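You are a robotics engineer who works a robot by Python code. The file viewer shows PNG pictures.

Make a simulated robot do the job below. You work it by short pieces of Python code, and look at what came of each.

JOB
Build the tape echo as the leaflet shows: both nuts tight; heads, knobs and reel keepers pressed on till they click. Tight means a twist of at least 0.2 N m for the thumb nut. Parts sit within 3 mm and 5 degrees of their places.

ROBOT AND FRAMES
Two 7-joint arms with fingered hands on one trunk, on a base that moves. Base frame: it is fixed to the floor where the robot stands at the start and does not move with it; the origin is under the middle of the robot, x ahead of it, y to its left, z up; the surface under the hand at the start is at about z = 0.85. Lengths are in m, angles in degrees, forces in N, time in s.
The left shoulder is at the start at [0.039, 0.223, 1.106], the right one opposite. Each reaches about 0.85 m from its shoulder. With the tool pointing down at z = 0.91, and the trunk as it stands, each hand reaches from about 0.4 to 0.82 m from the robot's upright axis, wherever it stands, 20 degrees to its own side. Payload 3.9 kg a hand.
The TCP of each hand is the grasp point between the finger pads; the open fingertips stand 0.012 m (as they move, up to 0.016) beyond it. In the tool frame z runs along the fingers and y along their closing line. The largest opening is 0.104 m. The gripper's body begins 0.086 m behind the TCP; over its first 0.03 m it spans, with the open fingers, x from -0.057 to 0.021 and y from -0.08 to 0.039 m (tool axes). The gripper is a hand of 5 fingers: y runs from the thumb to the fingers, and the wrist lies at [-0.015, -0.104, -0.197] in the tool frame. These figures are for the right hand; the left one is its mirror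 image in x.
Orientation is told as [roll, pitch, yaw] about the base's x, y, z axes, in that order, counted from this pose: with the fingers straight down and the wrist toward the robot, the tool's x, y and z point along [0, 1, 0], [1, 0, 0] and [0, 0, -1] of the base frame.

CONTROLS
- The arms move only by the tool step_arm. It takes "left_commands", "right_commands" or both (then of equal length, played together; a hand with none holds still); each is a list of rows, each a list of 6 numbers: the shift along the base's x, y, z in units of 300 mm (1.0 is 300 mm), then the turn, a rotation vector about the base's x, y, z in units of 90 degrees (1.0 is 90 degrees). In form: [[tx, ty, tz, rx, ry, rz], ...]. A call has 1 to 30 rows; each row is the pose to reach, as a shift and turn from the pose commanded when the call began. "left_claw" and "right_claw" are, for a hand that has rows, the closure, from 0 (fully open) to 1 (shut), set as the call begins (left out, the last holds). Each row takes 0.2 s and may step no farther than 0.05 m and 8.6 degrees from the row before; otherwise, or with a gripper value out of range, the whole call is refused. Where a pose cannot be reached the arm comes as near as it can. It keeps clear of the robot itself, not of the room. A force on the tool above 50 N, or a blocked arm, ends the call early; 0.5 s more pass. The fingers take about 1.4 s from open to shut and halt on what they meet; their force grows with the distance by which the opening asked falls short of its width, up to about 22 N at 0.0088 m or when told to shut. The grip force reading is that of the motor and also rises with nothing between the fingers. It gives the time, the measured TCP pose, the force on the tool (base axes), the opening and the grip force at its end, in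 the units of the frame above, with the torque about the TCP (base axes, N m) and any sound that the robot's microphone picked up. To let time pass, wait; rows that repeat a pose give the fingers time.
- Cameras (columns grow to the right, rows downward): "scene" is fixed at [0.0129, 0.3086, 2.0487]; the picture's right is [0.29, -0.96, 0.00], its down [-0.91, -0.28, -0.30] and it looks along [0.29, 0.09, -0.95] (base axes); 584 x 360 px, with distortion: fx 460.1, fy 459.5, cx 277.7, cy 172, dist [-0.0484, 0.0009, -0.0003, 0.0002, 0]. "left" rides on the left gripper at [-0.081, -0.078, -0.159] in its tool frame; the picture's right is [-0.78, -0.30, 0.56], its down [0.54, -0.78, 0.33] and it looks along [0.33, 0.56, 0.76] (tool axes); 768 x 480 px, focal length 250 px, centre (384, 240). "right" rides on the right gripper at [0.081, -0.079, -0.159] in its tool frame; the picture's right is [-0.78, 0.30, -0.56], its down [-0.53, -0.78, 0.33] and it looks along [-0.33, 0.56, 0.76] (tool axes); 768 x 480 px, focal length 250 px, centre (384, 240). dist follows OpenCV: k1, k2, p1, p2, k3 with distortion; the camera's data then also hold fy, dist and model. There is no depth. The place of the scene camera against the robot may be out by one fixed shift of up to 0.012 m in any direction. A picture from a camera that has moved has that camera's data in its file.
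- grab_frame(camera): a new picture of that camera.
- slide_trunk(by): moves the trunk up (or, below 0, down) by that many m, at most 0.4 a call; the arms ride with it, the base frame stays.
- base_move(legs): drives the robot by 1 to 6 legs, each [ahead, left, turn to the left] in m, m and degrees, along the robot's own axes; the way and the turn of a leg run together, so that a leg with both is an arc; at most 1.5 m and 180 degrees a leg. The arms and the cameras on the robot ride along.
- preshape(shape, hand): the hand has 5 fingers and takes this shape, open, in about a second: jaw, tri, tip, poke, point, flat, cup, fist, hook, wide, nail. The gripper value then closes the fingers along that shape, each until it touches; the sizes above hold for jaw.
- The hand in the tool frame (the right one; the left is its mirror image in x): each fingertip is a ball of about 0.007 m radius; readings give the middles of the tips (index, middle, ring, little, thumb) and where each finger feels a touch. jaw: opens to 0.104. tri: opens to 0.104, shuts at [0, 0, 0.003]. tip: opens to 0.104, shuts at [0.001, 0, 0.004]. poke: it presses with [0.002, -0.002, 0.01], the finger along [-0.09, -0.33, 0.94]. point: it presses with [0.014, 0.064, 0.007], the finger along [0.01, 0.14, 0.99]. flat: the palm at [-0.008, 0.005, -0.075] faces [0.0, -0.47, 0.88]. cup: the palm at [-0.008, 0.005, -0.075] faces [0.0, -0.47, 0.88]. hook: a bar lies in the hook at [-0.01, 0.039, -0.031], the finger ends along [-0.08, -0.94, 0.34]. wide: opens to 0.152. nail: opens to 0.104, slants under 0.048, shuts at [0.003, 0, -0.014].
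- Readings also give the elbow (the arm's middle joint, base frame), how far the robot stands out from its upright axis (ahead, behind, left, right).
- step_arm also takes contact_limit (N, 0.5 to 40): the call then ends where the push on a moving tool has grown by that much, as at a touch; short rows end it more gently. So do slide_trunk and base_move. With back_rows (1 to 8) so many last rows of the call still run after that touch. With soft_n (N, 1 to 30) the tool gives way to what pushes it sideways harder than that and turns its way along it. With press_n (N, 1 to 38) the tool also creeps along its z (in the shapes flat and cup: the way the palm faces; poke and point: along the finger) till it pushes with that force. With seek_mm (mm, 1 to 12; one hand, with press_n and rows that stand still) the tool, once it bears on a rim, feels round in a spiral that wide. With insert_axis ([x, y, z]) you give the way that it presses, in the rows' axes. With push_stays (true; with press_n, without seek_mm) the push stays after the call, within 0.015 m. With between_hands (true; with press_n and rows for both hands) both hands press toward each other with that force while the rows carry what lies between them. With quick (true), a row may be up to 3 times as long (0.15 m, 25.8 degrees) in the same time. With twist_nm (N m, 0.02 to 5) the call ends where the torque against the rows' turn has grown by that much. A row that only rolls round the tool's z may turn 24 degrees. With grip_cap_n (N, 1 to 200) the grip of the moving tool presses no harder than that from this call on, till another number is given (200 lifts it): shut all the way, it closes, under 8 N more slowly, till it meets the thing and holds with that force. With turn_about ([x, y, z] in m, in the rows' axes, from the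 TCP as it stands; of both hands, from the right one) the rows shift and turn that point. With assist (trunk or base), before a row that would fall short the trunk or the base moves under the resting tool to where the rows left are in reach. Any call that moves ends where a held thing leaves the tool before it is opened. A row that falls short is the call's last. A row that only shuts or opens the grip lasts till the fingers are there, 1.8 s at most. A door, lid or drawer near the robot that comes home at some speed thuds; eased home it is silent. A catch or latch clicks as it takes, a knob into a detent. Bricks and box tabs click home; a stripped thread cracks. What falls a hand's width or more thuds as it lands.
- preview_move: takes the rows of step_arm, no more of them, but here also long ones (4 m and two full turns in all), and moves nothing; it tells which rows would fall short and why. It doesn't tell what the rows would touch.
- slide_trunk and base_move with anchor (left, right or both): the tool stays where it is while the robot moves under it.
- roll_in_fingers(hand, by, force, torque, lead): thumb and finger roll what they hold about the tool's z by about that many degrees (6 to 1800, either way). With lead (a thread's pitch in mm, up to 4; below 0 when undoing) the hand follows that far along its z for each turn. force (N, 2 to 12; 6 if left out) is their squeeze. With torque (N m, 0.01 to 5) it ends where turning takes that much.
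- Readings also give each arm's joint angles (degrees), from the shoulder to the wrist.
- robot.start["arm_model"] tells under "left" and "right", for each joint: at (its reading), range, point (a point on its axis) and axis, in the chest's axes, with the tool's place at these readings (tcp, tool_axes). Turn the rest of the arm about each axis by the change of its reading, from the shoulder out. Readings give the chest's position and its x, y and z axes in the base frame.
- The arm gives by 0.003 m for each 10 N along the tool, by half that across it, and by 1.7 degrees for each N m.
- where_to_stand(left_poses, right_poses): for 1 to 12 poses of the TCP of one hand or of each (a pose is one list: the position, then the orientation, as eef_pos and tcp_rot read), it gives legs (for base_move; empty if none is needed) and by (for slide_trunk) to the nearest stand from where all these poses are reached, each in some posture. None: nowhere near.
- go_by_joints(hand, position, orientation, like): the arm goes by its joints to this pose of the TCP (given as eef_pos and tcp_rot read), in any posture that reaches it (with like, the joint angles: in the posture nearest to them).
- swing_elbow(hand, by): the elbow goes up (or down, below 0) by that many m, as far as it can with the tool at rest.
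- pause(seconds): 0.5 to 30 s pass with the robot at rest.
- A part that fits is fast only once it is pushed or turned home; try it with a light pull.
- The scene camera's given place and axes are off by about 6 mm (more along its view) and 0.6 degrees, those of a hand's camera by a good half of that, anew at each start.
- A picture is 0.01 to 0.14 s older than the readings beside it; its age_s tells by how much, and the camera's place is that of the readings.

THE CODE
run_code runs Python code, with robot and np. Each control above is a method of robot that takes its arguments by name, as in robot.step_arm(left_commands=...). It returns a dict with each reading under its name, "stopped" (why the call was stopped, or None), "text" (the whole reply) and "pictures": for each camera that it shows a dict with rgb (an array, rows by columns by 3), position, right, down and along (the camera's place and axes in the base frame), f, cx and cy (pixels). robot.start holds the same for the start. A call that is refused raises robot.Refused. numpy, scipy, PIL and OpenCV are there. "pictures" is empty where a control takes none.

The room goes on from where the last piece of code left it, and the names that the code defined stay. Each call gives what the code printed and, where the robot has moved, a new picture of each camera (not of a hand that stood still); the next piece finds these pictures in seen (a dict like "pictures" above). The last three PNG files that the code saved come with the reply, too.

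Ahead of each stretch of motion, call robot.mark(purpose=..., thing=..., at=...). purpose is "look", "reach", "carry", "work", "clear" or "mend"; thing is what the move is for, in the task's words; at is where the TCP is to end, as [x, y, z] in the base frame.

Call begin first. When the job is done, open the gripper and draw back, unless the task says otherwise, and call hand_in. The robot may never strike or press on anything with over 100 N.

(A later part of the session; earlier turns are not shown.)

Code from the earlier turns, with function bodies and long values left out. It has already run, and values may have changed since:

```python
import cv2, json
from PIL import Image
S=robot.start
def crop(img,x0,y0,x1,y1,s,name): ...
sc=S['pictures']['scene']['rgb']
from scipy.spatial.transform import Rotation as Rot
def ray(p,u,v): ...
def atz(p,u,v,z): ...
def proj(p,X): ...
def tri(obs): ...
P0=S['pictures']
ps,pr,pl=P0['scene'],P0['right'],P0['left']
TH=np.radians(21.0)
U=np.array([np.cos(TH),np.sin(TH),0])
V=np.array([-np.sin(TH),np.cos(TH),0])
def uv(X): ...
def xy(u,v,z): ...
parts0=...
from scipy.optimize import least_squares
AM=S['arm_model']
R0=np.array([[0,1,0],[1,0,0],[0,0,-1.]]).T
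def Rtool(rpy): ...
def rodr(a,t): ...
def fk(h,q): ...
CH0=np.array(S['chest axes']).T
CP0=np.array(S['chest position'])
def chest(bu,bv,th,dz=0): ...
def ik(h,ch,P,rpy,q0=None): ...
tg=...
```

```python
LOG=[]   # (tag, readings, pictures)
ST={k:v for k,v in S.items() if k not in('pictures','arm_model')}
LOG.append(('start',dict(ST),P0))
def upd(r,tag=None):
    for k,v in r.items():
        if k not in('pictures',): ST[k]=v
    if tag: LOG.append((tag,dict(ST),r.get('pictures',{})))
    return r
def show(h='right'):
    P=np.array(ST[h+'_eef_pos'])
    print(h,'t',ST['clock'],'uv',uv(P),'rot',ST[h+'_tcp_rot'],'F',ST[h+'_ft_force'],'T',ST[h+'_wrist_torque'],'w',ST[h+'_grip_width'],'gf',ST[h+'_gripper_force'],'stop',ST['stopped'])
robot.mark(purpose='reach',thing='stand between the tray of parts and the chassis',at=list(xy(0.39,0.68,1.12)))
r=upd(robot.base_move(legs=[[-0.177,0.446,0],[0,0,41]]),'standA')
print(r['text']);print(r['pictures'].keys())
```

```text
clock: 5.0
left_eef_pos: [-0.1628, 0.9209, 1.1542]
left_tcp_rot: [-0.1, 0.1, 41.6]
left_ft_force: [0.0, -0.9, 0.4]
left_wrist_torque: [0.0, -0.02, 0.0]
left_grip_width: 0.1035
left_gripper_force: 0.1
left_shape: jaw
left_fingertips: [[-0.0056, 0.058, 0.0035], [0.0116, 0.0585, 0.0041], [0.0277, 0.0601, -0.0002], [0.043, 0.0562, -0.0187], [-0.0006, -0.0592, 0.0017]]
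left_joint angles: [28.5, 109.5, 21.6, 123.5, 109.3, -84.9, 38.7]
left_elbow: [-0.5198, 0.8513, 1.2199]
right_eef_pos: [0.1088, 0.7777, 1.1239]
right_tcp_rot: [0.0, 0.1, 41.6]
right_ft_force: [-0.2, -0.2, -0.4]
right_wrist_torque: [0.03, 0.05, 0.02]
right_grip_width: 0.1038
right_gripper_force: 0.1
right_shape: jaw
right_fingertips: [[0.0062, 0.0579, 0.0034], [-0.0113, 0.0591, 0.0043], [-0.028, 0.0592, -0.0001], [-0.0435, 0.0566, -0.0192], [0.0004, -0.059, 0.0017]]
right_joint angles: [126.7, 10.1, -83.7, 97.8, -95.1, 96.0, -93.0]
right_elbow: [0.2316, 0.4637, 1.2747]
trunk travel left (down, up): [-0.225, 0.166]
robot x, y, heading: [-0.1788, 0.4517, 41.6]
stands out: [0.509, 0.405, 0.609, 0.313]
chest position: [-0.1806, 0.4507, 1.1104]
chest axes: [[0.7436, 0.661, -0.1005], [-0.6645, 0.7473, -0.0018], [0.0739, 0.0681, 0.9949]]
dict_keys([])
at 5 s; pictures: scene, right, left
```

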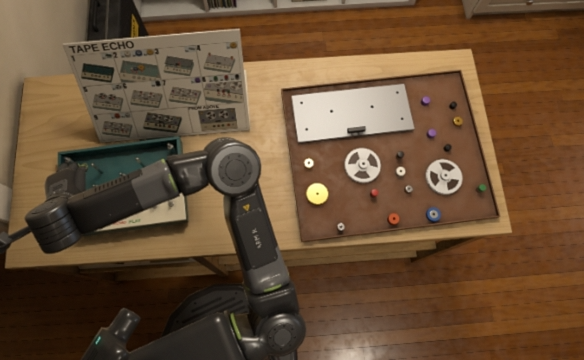

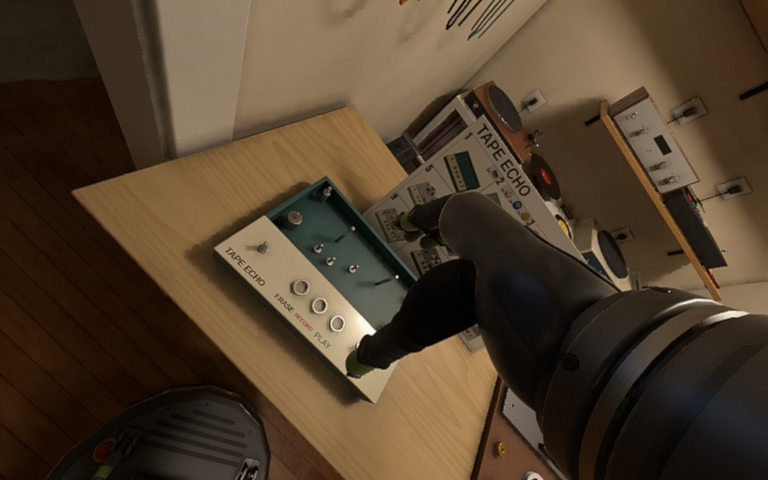

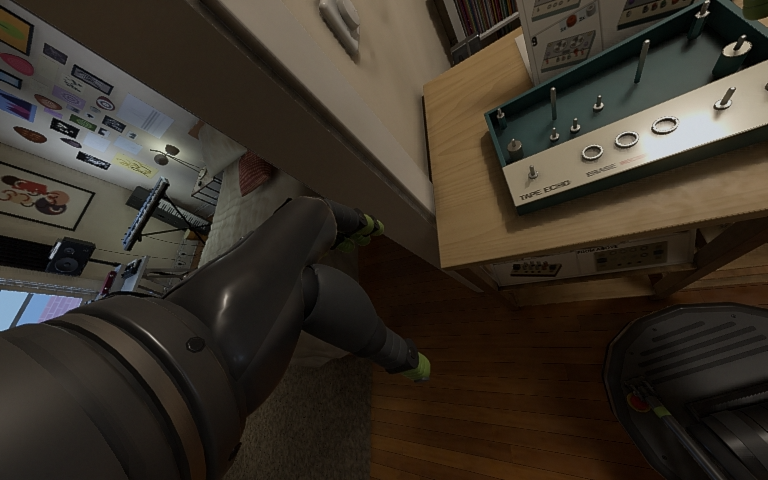

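```python
LOG[-1]=('standA',dict(ST),dict(seen))
def gam(img,g=0.7): return np.clip(255*(np.asarray(img)/255.)**g,0,255)
crop(gam(seen['right']['rgb']),200,100,560,410,4,'a.png')
crop(gam(seen['left']['rgb']),468,0,768,300,4.5,'b.png')
crop(gam(seen['scene']['rgb']),270,60,520,250,5,'c.png')
```

```text
at 5 s; pictures: a.png, b.png, c.png
```

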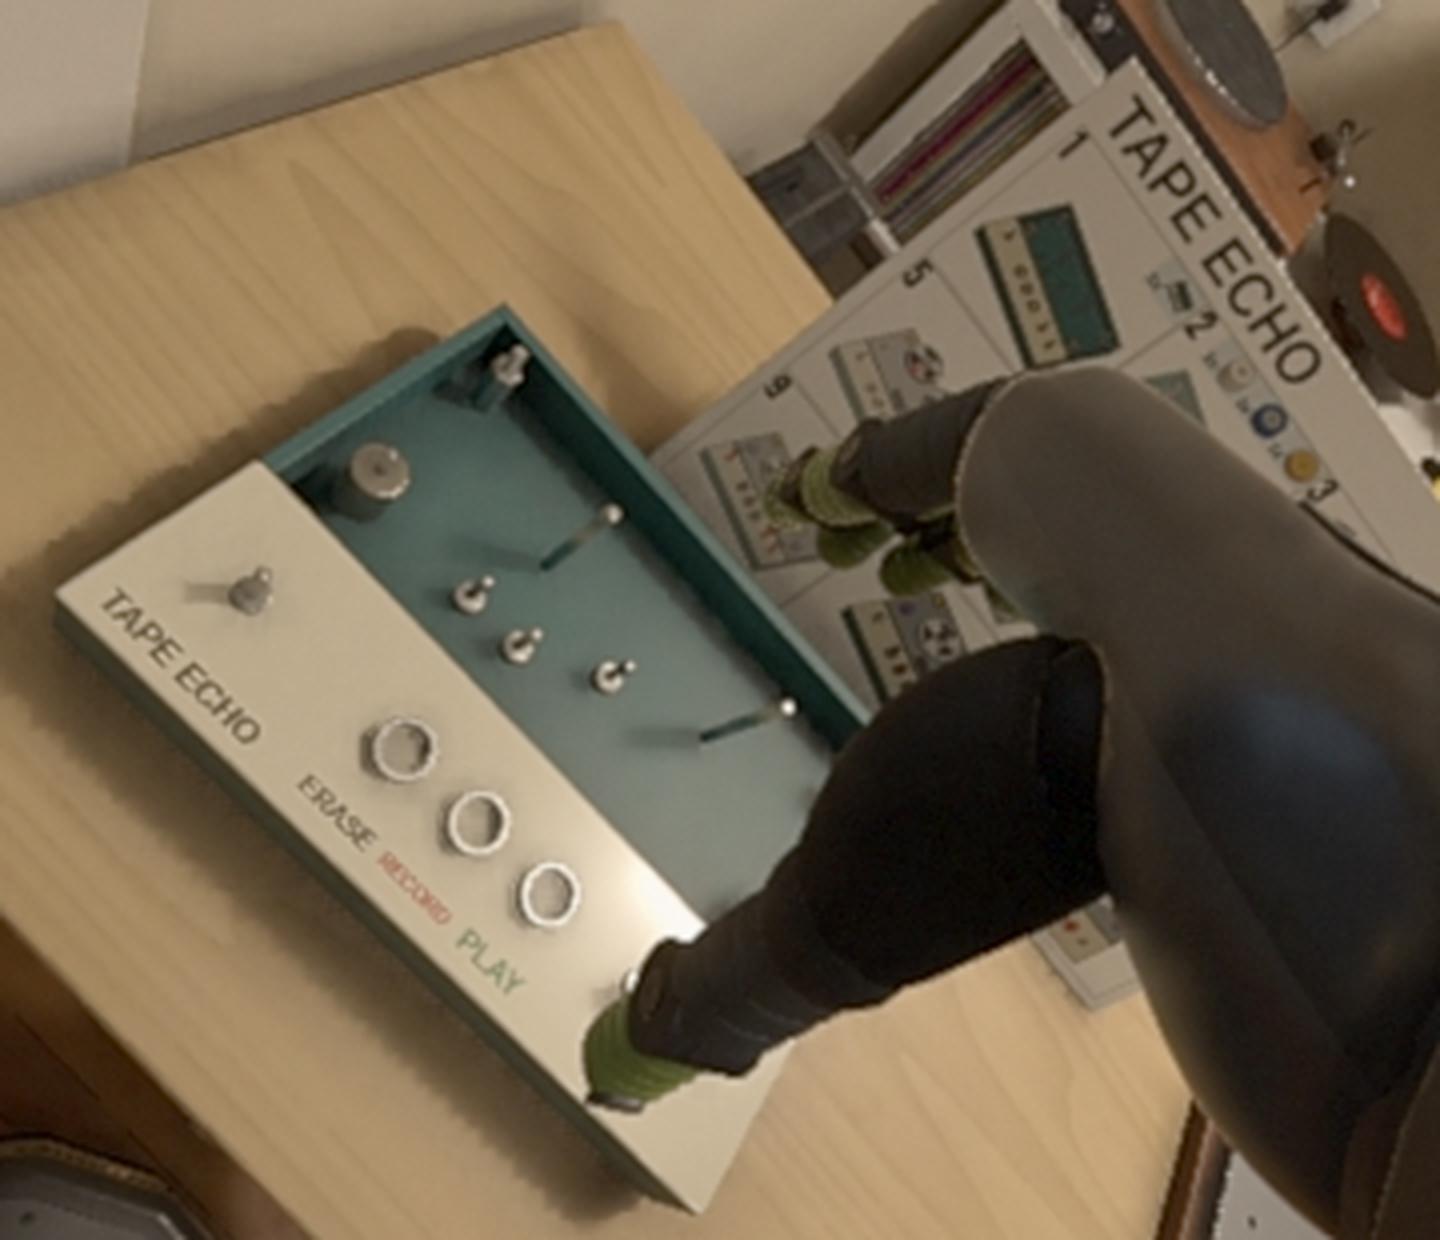

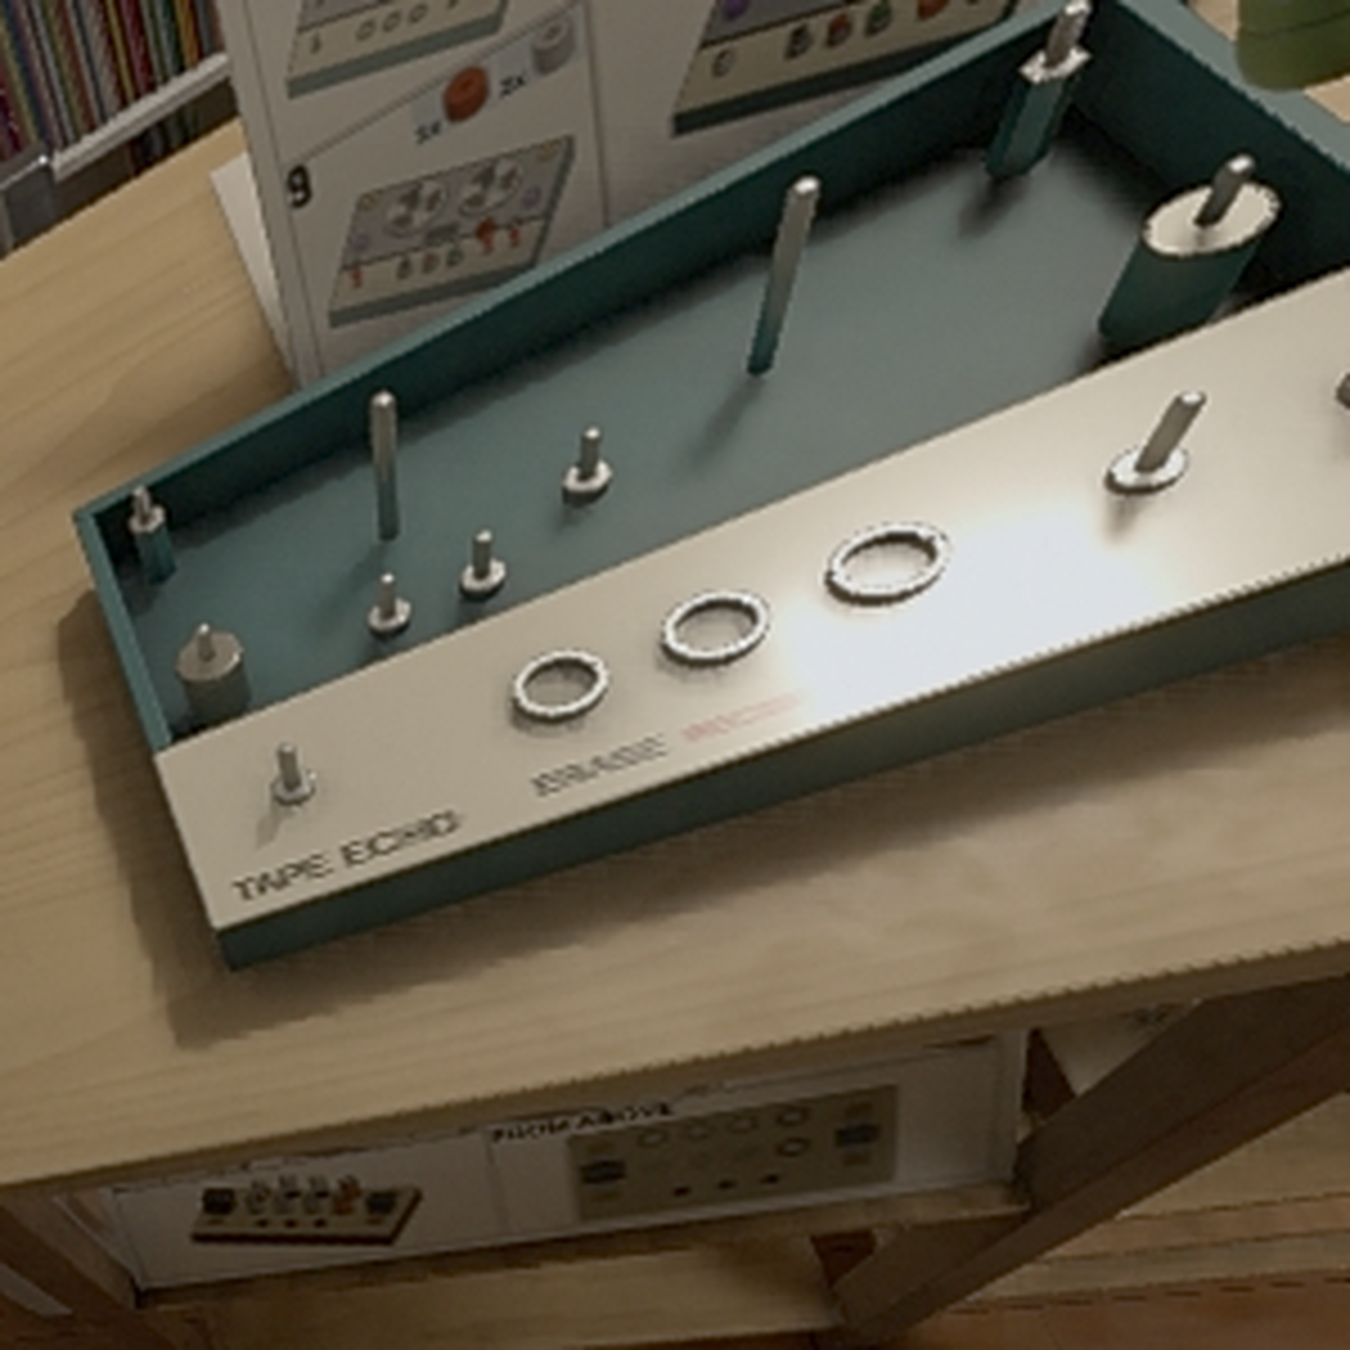

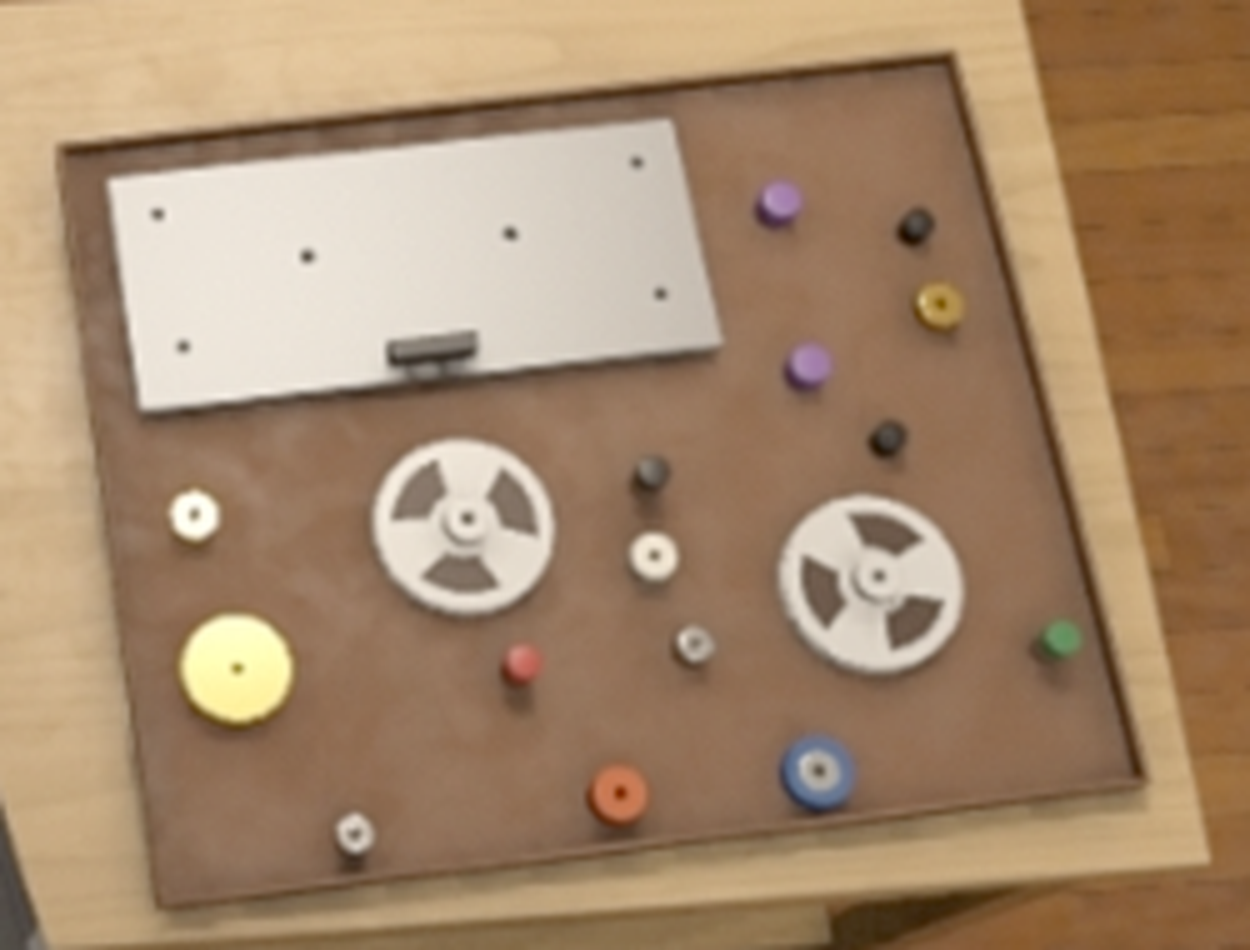

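```python
def relcam(tag,h):
    t,st,pc=[l for l in LOG if l[0]==tag][0];p=pc[h];R=Rtool(st[h+'_tcp_rot'])
    return R.T@(np.array(p['position'])-st[h+'_eef_pos']),R.T@np.c_[p['right'],p['down'],p['along']]
for t in('start','standA'):
    for h in('right','left'): print(t,h,*relcam(t,h))
CAM={h:relcam('start',h) for h in('right','left')}
def vcam(h,P,rpy):
    R=Rtool(rpy);c,M=CAM[h];M=R@M
    return dict(position=P+R@c,right=M[:,0],down=M[:,1],along=M[:,2],f=250.1,cx=384,cy=240)
mask=np.zeros((480,768),np.uint8)
cv2.fillPoly(mask,[np.array([(388,222),(440,192),(480,190),(540,230),(620,285),(768,305),(768,480),(565,480),(535,410),(500,380),(475,330),(400,360),(360,380),(342,360),(400,300),(440,260),(410,248)])],1)
g=np.array([xy(0.636+0.155*b,0.755-0.427*a,0.84+0.265*b) for b in np.linspace(0.02,0.9,9) for a in np.linspace(0.02,0.98,13)])
res=[]
for u in (0.48,0.52,0.56):
 for v in (0.55,0.5,0.45,0.4,0.35,0.3):
  for z in (0.97,1.02,1.07):
   for yw in (10,-5,-20):
    for pit in (0,20):
     Rr=Rot.from_euler('z',21+yw,degrees=True)*Rot.from_euler('y',-pit,degrees=True)
     c=vcam('right',xy(u,v,z),Rr.as_euler('xyz',degrees=True));q=proj(c,g)
     ok=(q[:,0]>0)&(q[:,0]<767)&(q[:,1]>0)&(q[:,1]<479);ok[ok]&=mask[q[ok,1].astype(int),q[ok,0].astype(int)]==0
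     sc_=np.minimum(np.linalg.norm(proj(c,g+0.001*V)-q,axis=1),np.linalg.norm(proj(c,g+0.001*xy(0.5,0,0.86))-q,axis=1))
     res.append((ok.mean().round(2),sc_[ok].min().round(2) if ok.any() else 0,sc_[ok].mean().round(2) if ok.any() else 0,u,v,z,yw,pit))
res.sort(key=lambda r:-r[0]**3*r[2])
for r_ in res[:25]: print(*r_)
```

```text
start right [ 0.0811 -0.0782 -0.1587] [[-0.7752 -0.5357 -0.335 ]
 [ 0.295  -0.7757  0.5579]
 [-0.5586  0.3336  0.7594]]
start left [-0.0814 -0.0795 -0.1579] [[-0.7748  0.5361  0.3351]
 [-0.2964 -0.7762  0.5564]
 [ 0.5585  0.3318  0.7603]]
standA right [ 0.0819 -0.0795 -0.1558] [[-0.7738 -0.5368 -0.3362]
 [ 0.2965 -0.7761  0.5567]
 [-0.5598  0.3311  0.7596]]
standA left [-0.0816 -0.0773 -0.1575] [[-0.7766  0.5342  0.3341]
 [-0.2953 -0.777   0.556 ]
 [ 0.5566  0.333   0.761 ]]
0.97 0.43 0.73 0.52 0.5 1.07 -20 20
0.96 0.65 0.74 0.56 0.35 1.07 10 20
0.91 0.56 0.84 0.56 0.45 1.02 -5 20
0.94 0.56 0.75 0.52 0.4 1.07 -5 20
0.97 0.42 0.68 0.48 0.5 1.07 -20 20
0.97 0.6 0.68 0.52 0.35 1.07 10 20
0.93 0.54 0.77 0.56 0.45 1.07 -5 20
0.92 0.44 0.78 0.56 0.5 1.07 -20 20
0.94 0.62 0.73 0.56 0.4 1.07 10 20
0.97 0.48 0.66 0.48 0.45 1.07 -5 20
0.91 0.44 0.79 0.52 0.5 1.02 -20 20
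0.95 0.52 0.69 0.48 0.4 1.07 -5 20
0.94 0.51 0.71 0.52 0.45 1.07 -5 20
0.9 0.7 0.8 0.56 0.35 1.02 10 20
0.91 0.53 0.77 0.52 0.45 1.02 -5 20
0.91 0.67 0.76 0.56 0.3 1.07 10 20
0.89 0.59 0.81 0.56 0.4 1.07 -5 20
0.95 0.58 0.66 0.52 0.4 1.07 10 20
0.97 0.55 0.62 0.48 0.35 1.07 10 20
0.94 0.38 0.68 0.52 0.55 1.07 -20 20
0.93 0.5 0.7 0.48 0.45 1.02 -5 20
0.89 0.66 0.79 0.56 0.4 1.02 10 20
0.91 0.42 0.73 0.48 0.5 1.02 -20 20
0.91 0.38 0.73 0.52 0.55 1.02 -20 20
0.91 0.64 0.73 0.52 0.35 1.02 10 20
at 5 s; pictures: none, as the robot has not moved
```

```python
def cpose(p): return np.array(p['position']),np.c_[p['right'],p['down'],p['along']]
for t,st,pc in LOG:
    a,A=cpose(pc['right']);b,B=cpose(pc['left'])
    print(t,a,b,A.T@(b-a),Rot.from_matrix(A.T@B).as_euler('xyz',degrees=True))
for i in range(3):
    r=robot.grab_frame(camera='right');p=r['pictures']['right'];print(p['position'],p['along'],p['age_s'],[k for k in r.keys()], r.get('right_eef_pos'))
print(r['text'])
a=r['pictures']['right']['rgb'].astype(float);b=seen['right']['rgb'].astype(float);print(np.std(a-b))
```

```text
start [0.3551 0.1367 1.2807] [0.2474 0.2611 1.3124] [-0.1107  0.0065 -0.1256] [-24.6978 -31.2912  76.2788]
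standA [-0.0048  0.7863  1.2798] [-0.1664  0.8089  1.312 ] [-0.1096  0.0049 -0.125 ] [-24.7752 -31.2555  76.2434]
[-0.0048  0.7863  1.2798] [ 0.6385  0.1173 -0.7606] 0.029 ['stopped', 'text', 'taken', 'pictures'] None
[-0.0048  0.7863  1.2798] [ 0.6385  0.1173 -0.7606] 0.029 ['stopped', 'text', 'taken', 'pictures'] None
[-0.0048  0.7863  1.2798] [ 0.6385  0.1173 -0.7606] 0.029 ['stopped', 'text', 'taken', 'pictures'] None
taken
2.04859845724147
at 5 s; pictures: none, as the robot has not moved
```

```python
from scipy.spatial.transform import Slerp
from scipy.interpolate import PchipInterpolator
def Rw(yaw,pit=0,rol=0):  # yaw counted from the table's normal
    return Rot.from_euler('z',21+yaw,degrees=True)*Rot.from_euler('y',-pit,degrees=True)*Rot.from_euler('x',rol,degrees=True)
CMD={'right':[np.array([0.1092,0.7775,1.1228]),Rw(20.6)],'left':[np.array(ST['left_eef_pos']),Rw(20.6)]}
def mkrows(h,wps,vmax=0.042,wmax=7.5,nmin=2):
    P0_,R0_=CMD[h];Ps=[P0_]+[np.array(w[0],float) for w in wps];Rs=[R0_]
    for w in wps: Rs.append(w[1] if w[1] is not None else Rs[-1])
    rv=np.array([(r*R0_.inv()).as_rotvec() for r in Rs]);Ps=np.array(Ps)
    seg=[max(np.linalg.norm(Ps[i+1]-Ps[i])/vmax,np.degrees(np.linalg.norm(rv[i+1]-rv[i]))/wmax,1e-3) for i in range(len(Ps)-1)]
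    s=np.r_[0,np.cumsum(seg)];f=PchipInterpolator(s,np.c_[Ps,rv])
    ss=np.linspace(0,s[-1],400);Q=f(ss);d=np.diff(Q,axis=0)
    L=np.r_[0,np.cumsum(np.maximum(np.linalg.norm(d[:,:3],axis=1)/vmax,np.degrees(np.linalg.norm(d[:,3:],axis=1))/wmax)+1e-9)]
    n=max(nmin,int(np.ceil(L[-1]))+2)
    if n>30: n=30
    w=np.ones(n)
    if n>=5: w[0]=w[-1]=0.3;w[1]=w[-2]=0.7
    elif n>=3: w[0]=w[-1]=0.5
    tt=np.cumsum(w)/w.sum()*L[-1];Q=f(np.interp(tt,L,ss))
    rows=np.c_[(Q[:,:3]-P0_)/0.3,Q[:,3:]/(np.pi/2)]
    return rows.tolist(),Ps[-1],Rs[-1]
def go(wps,h='right',claw=None,tag=None,vmax=0.042,wmax=7.5,nmin=2,preview=False,**kw):
    rows,P,R=mkrows(h,wps,vmax,wmax,nmin)
    if preview:
        t=robot.preview_move(**{h+'_commands':rows})['text'];print(len(rows),t);return
    a={h+'_commands':rows}
    if claw is not None: a[h+'_claw']=claw
    r=robot.step_arm(**a,**kw);upd(r)
    CMD[h]=[P,R]
    if r['stopped'] or np.linalg.norm(np.array(r[h+'_eef_pos'])-P)>0.004:
        print('!!',r['stopped'],'off by',uv(np.array(r[h+'_eef_pos'])-P));print(r['text'])
    show(h)
    if tag: snap(tag,h)
    return r
def snap(tag,h='right',cams=None):
    pc={}
    for c in (cams or [h]): pc[c]=robot.grab_frame(camera=c)['pictures'][c]
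    LOG.append((tag,dict(ST,cmd={k:(v[0].copy(),v[1]) for k,v in CMD.items()}),pc));return pc
def L(tag): return [l for l in LOG if l[0]==tag][-1]
w=[(xy(0.50,0.57,1.085),Rw(12,8)),(xy(0.555,0.41,1.05),Rw(0,18))]
go(w,preview=True)
robot.mark(purpose='look',thing='leaflet, on the way to the white pulley',at=list(w[-1][0]))
r=go(w,tag='leaf');print(r['pictures'].keys(),r['right_joint angles'],uv(r['right_elbow']))
p=L('leaf')[2]['right']
def rect(p,o,ex,ey,W,H,s):
    gx,gy=np.meshgrid(np.arange(int(W*s))/s,np.arange(int(H*s))/s)
    q=proj(p,o+gx.reshape(-1,1)*ex+gy.reshape(-1,1)*ey).astype(np.float32)
    return cv2.remap(np.asarray(p['rgb']),q[:,0].reshape(gx.shape),q[:,1].reshape(gx.shape),cv2.INTER_CUBIC)
ey=-xy(0.5,0,0.866)
I=rect(p,xy(0.636,0.77,0.84)-0.33*ey,-V,ey,0.46,0.34,3400)
Image.fromarray(gam(I).astype(np.uint8)).save('a.png')
```

```text
11 every row is in reach
right fingertips at the last pose, as now bent (base frame): [[0.421, 0.607, 1.065], [0.428, 0.592, 1.065], [0.433, 0.575, 1.069], [0.431, 0.558, 1.086], [0.319, 0.561, 1.03]]
right t 8.2 uv [0.5512 0.4099 1.0501] rot [0.0, -17.9, 21.0] F [-0.4, -0.9, -0.2] T [0.0, 0.02, 0.03] w 0.1035 gf 0.0 stop None
dict_keys([]) [121.9, 59.2, -98.4, 126.8, -125.9, 90.1, -94.1] [0.3637 0.0952 1.1796]
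at 8 s; pictures: scene, right, a.png
```

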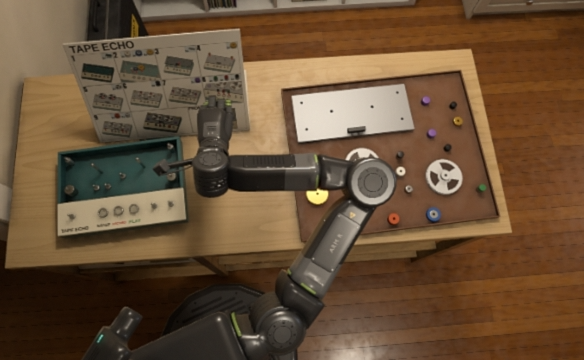

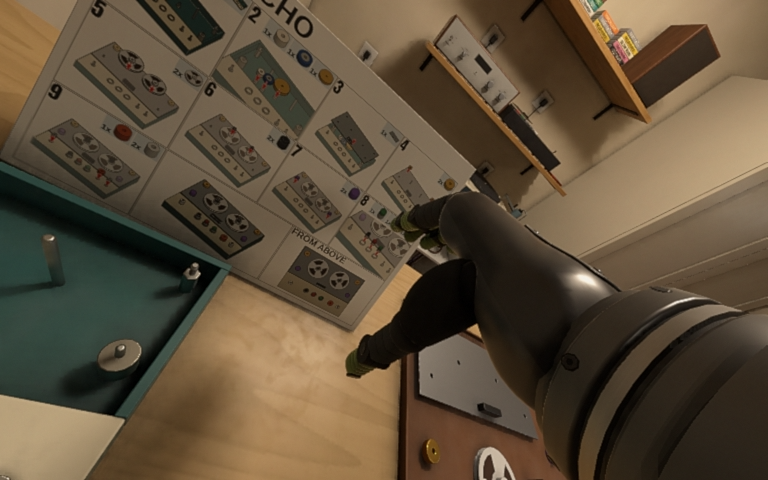

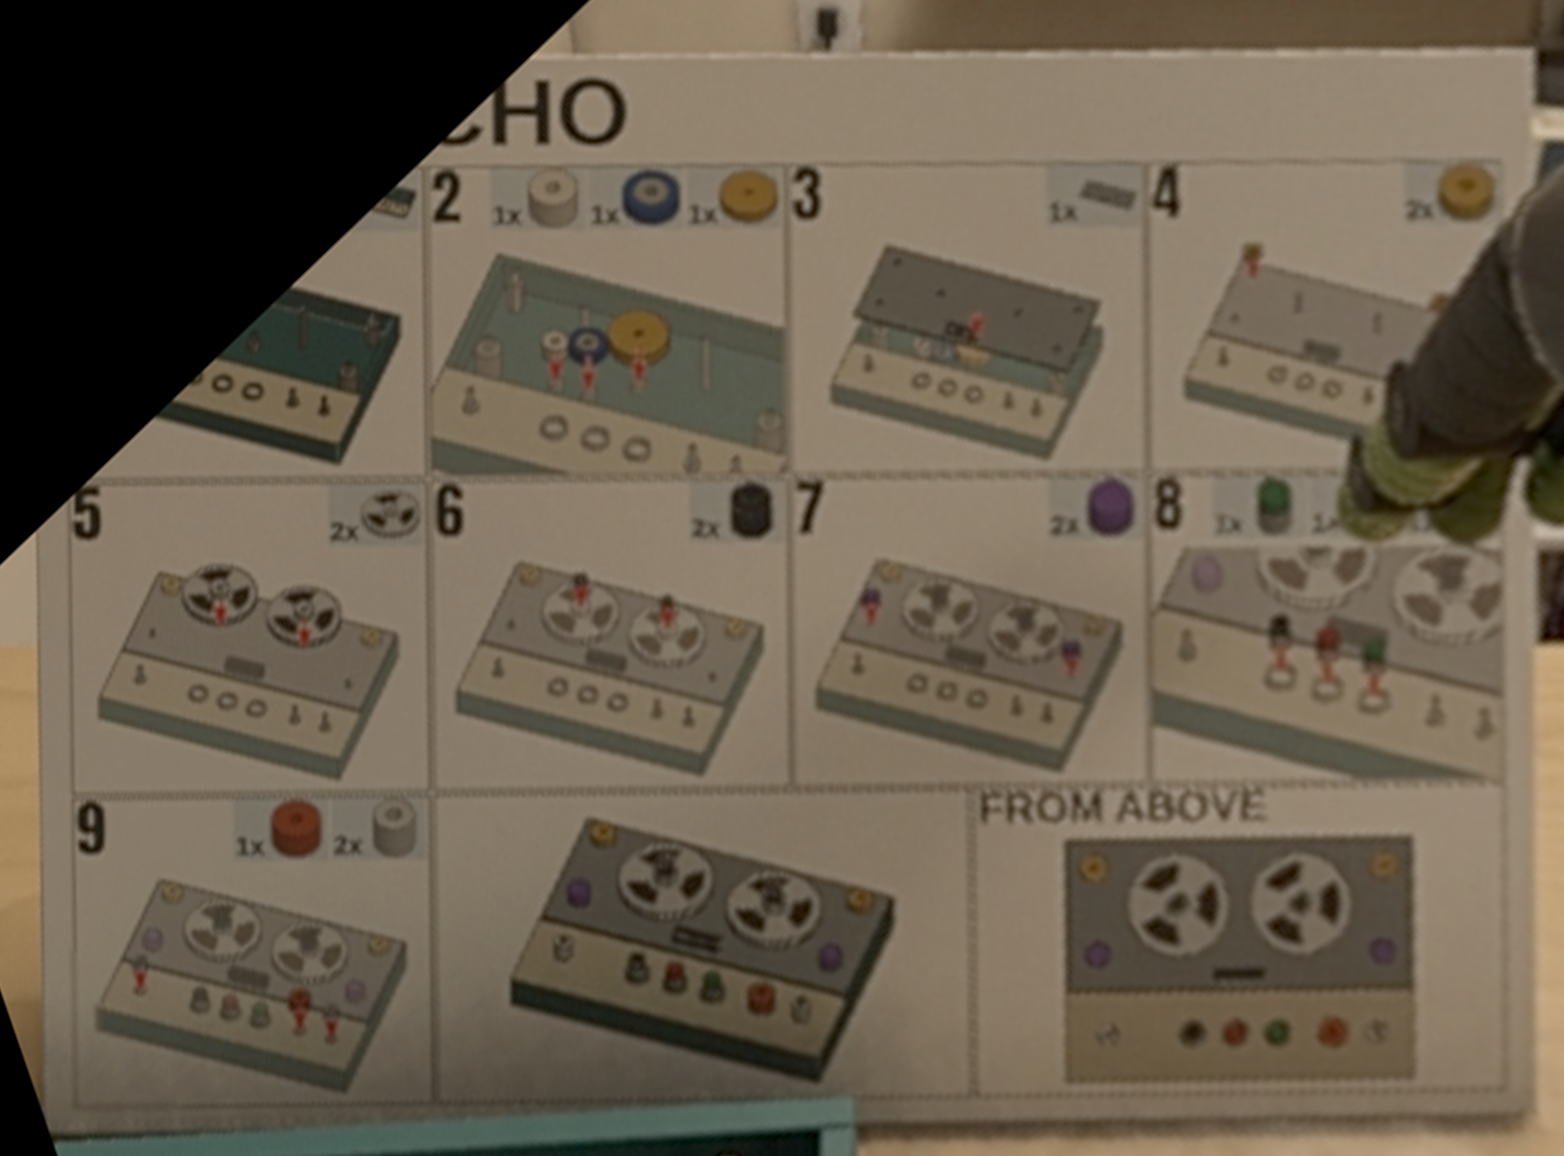

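```python
MNT={'right':np.array([0.0812,-0.0787,-0.1585]),'left':np.array([-0.0812,-0.0787,-0.1585])}
MR={}
for h in('right','left'):
    Ms=[relcam(t,h)[1] for t in('start','standA')];MR[h]=Rot.from_matrix(np.array(Ms)).mean().as_matrix()
def tcp_est(tag,h='right'):
    t,st,pc=L(tag);a=np.array(st[h+'_eef_pos']);Ra=Rtool(st[h+'_tcp_rot'])
    c,C=cpose(pc[h]);Rb=C@MR[h].T;b=c-Ra@MNT[h]
    f=np.array(st['chest position'])+np.array(st['chest axes']).T@fk(h,st[h+'_joint angles'])[0]
    return a,b,f,Rot.from_matrix(Rb@Ra.T).as_rotvec()*57.3
for t in('start','standA','leaf'):
    a,b,f,e=tcp_est(t);print(t,uv(a),uv(b),uv(f),e,L(t)[1]['chest position'])
from PIL import ImageDraw
def sheet(items,name='a.png',half=16,s=9,cols=5,g=0.7):
    # items: (label,picture,u,v[,overlays])
    n=len(items);rows=(n+cols-1)//cols;W=2*half*s
    im=Image.new('RGB',(W*min(cols,n),W*rows))
    for i,it in enumerate(items):
        lab,p,u,v=it[:4];u0,v0=int(round(u))-half,int(round(v))-half
        M=np.array([[1/s,0,u0+0.5/s],[0,1/s,v0+0.5/s]])
        c=cv2.warpAffine(gam(p['rgb'],g).astype(np.uint8),M,(W,W),flags=cv2.INTER_CUBIC|cv2.WARP_INVERSE_MAP)
        c=Image.fromarray(c);d=ImageDraw.Draw(c)
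        T=lambda q:((q[0]-u0)*s-0.5,(q[1]-v0)*s-0.5)
        x,y=T((u,v));
        if len(it)<5: d.line([x-4,y,x+4,y],fill=(255,0,0));d.line([x,y-4,x,y+4],fill=(255,0,0))
        else:
            for ov in it[4]:
                for q in np.atleast_2d(ov):
                    x,y=T(q);d.ellipse([x-0.8,y-0.8,x+0.8,y+0.8],fill=(0,255,255))
        for k in range(-half,half+1):
            if (u0+half+k)%10==0: d.line([(half+k)*s,0,(half+k)*s,6],fill=(255,255,0));d.text(((half+k)*s+2,4),str(u0+half+k),fill=(255,255,0))
            if (v0+half+k)%10==0: d.line([0,(half+k)*s,6,(half+k)*s],fill=(255,255,0));d.text((8,(half+k)*s-4),str(v0+half+k),fill=(255,255,0))
        d.text((30,W-14),lab,fill=(255,255,255));im.paste(c,((i%cols)*W,(i//cols)*W))
    im.save(name)
def blob(p,u,v,r=3,sign=-1):
    I=np.asarray(p['rgb']).astype(float).mean(2)
    for _ in range(4):
        x0,y0=int(round(u)),int(round(v));R_=r+2
        w=I[y0-R_:y0+R_+1,x0-R_:x0+R_+1];gx,gy=np.meshgrid(np.arange(x0-R_,x0+R_+1),np.arange(y0-R_,y0+R_+1));d=np.hypot(gx-u,gy-v)
        bg=np.median(w[(d>r)&(d<=r+1.2)]);a=sign*(w-bg);a=np.clip(a-0.25*a[d<=r].max(),0,None)*(d<=r)
        u,v=(a*gx).sum()/a.sum(),(a*gy).sum()/a.sum()
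    return u,v
OBS={}  # name -> {(tag,cam):(u,v)}
def pic(tag,c='right'): return L(tag)[2][c]
def add(name,tag,c,u,v,r=0):
    if r: u,v=blob(pic(tag,c),u,v,r)
    OBS.setdefault(name,{})[(tag,c)]=(u,v)
R_=lambda x,y:(x/3-0.5,60+y/3-0.5)
L_=lambda x,y:(380+x/3.3-0.5,30+y/3.3-0.5)
S_=lambda x,y:(270+x/5-0.5,60+y/5-0.5)
F={'hBL':((362,139),(62,655),(157,214)),'hFL':((304,280),(145,710),(183,346)),'hML':((554,262),(167,583),(307,256)),'hMR':((799,335),(274,439),(510,233)),'hBR':((936,329),(305,325),(636,162)),'hFR':((922,436),(410,356),(660,293)),
'nut1':((173,477),(255,810),(194,514)),'yellow':((104,712),(405,897),(238,668)),'reel1':((621,583),(453,611),(467,518)),'reel2':((1041,733),(871,284),(878,576)),'white':((833,671),(638,482),(654,555)),'orange':((689,956),(906,674),(620,793)),'blue':((936,931),(1093,456),(818,771)),'nut2':((1134,520),(619,135),(940,303)),'guide1':((186,1018),(686,957),(354,834)),'guide2':((845,775),(778,496),(693,643))}
it=[]
for k,(a,b,c) in F.items():
    add(k,'start','right',*R_(*a),5 if k in('hBL','hFL','nut1','yellow','hML') else (0 if 'guide' in k else 3));add(k,'start','left',*L_(*b),4 if k in('blue','orange','reel2') else 3);add(k,'standA','scene',*S_(*c),2)
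    it+=[(k,pic(*key),*q) for key,q in OBS[k].items()]
sheet(it,half=10,s=8,cols=9)
```

```text
start [ 0.4239 -0.1032  1.1217] [ 0.4244 -0.1034  1.1219] [ 0.4227 -0.1049  1.1229] [ 0.0607 -0.0523 -0.017 ] [-0.0002, 0.0019, 1.1092]
standA [0.3803 0.6871 1.1239] [0.3793 0.6874 1.1212] [0.3792 0.6858 1.1239] [-0.0801 -0.0012  0.0169] [-0.1806, 0.4507, 1.1104]
leaf [0.5512 0.4099 1.0501] [0.5536 0.4095 1.0487] [0.5529 0.4076 1.0494] [0.1506 0.1063 0.1362] [-0.1789, 0.4496, 1.1062]
at 8 s; pictures: a.png
```

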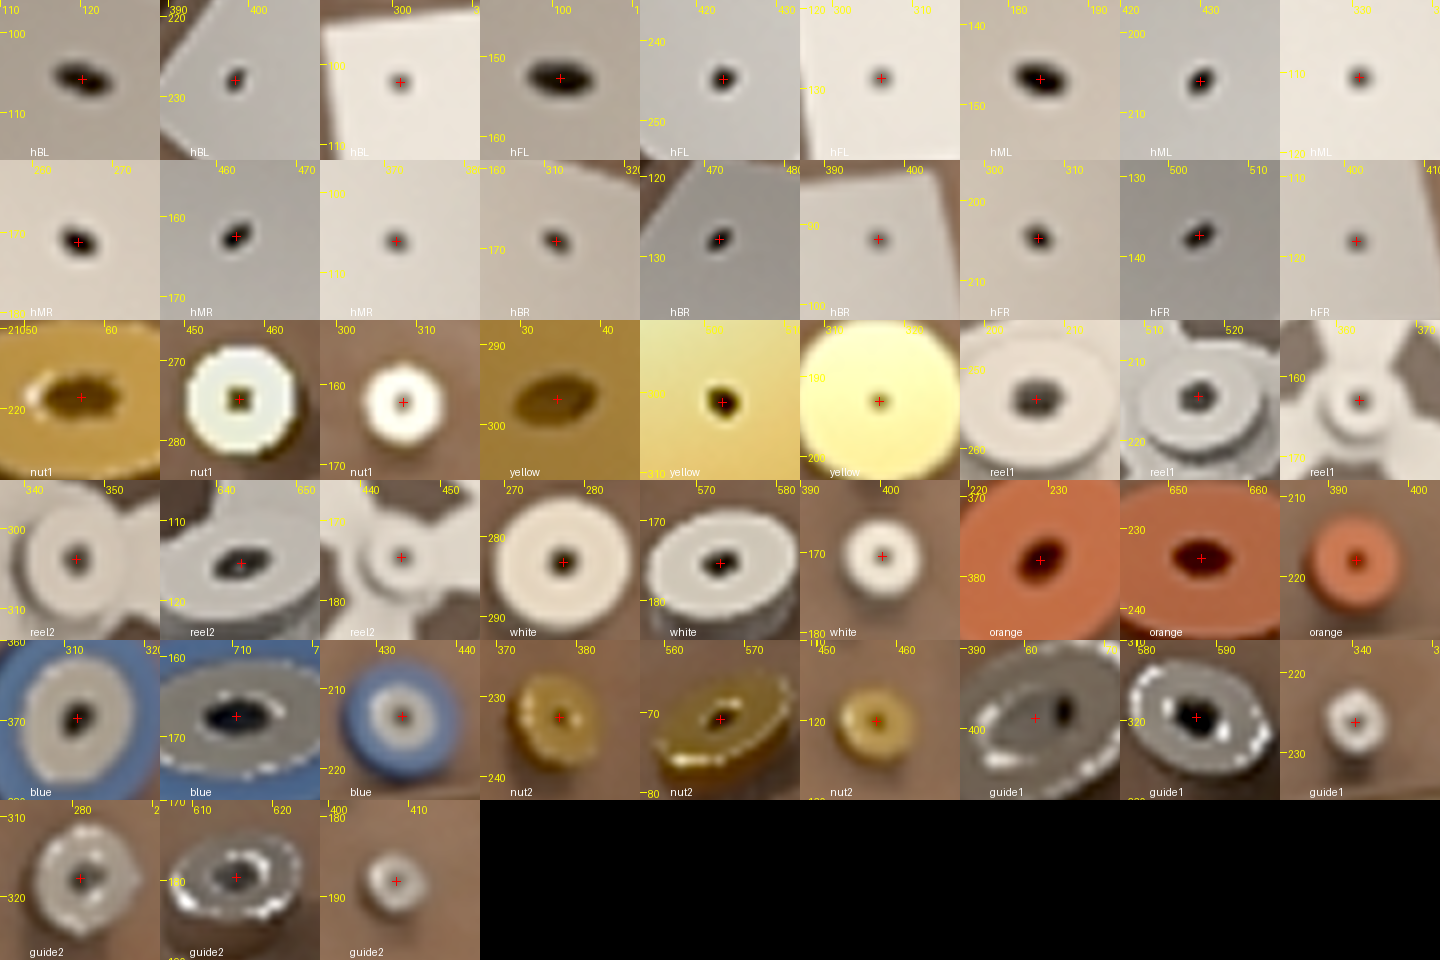

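```python
del OBS['guide1'][('start','right')]
A_=lambda x,y:(200+x/4-0.5,100+y/4-0.5)
B_=lambda x,y:(468+x/4.5-0.5,y/4.5-0.5)
C_=lambda x,y:(45+x/7-0.5,125+y/7-0.5)
G={'cFL':((57,595),(215,931),(92,778)),'cFR':((697,1212),None,(988,660)),'cBL':((505,303),(73,513),(93,190)),'cPL':((262,460),(157,755),(90,553)),'cPR':(None,None,(967,440)),
'studL':((521,352),(141,490),None),'potL':((384,460),(206,627),None),'spL':((611,513),(383,397),(331,277)),'spR':((789,707),(805,185),(646,238)),'pin1':((488,581),(388,578),(338,423)),'pin2':((536,633),(484,535),(424,413)),'pin3':((629,667),(591,431),(528,341)),'gL':((264,574),(288,749),None),
'ring1':((403,748),(560,684),(406,615)),'ring2':((477,823),(715,627),(515,601)),'ring3':((550,895),(888,561),(623,587)),'pP':(None,(1192,399),(748,552)),'potR':(None,(1241,162),None),'studR':(None,(1077,5),None)}
for k,(a,b,c) in G.items():
    if a: add(k,'standA','right',*A_(*a))
    if b: add(k,'standA','left',*B_(*b))
    if c: add(k,'start','scene',*C_(*c))
for k,q in {'spR':(49,238),'potR':(121,348),'studR':(196,266),'cPR':(125,420)}.items(): add(k,'leaf','right',*q)
add('nut1','leaf','right',431,451,2);add('hFL','leaf','right',432,374,2);add('hBL','leaf','right',432,350,2) if False else None
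it=[(k,pic(*key),*q) for k in list(G)+['nut1','hFL'] for key,q in OBS[k].items() if key[1]!='scene' and key[0]!='start']
sheet(it,half=10,s=9,cols=8)
```

```text
at 8 s; pictures: a.png
```

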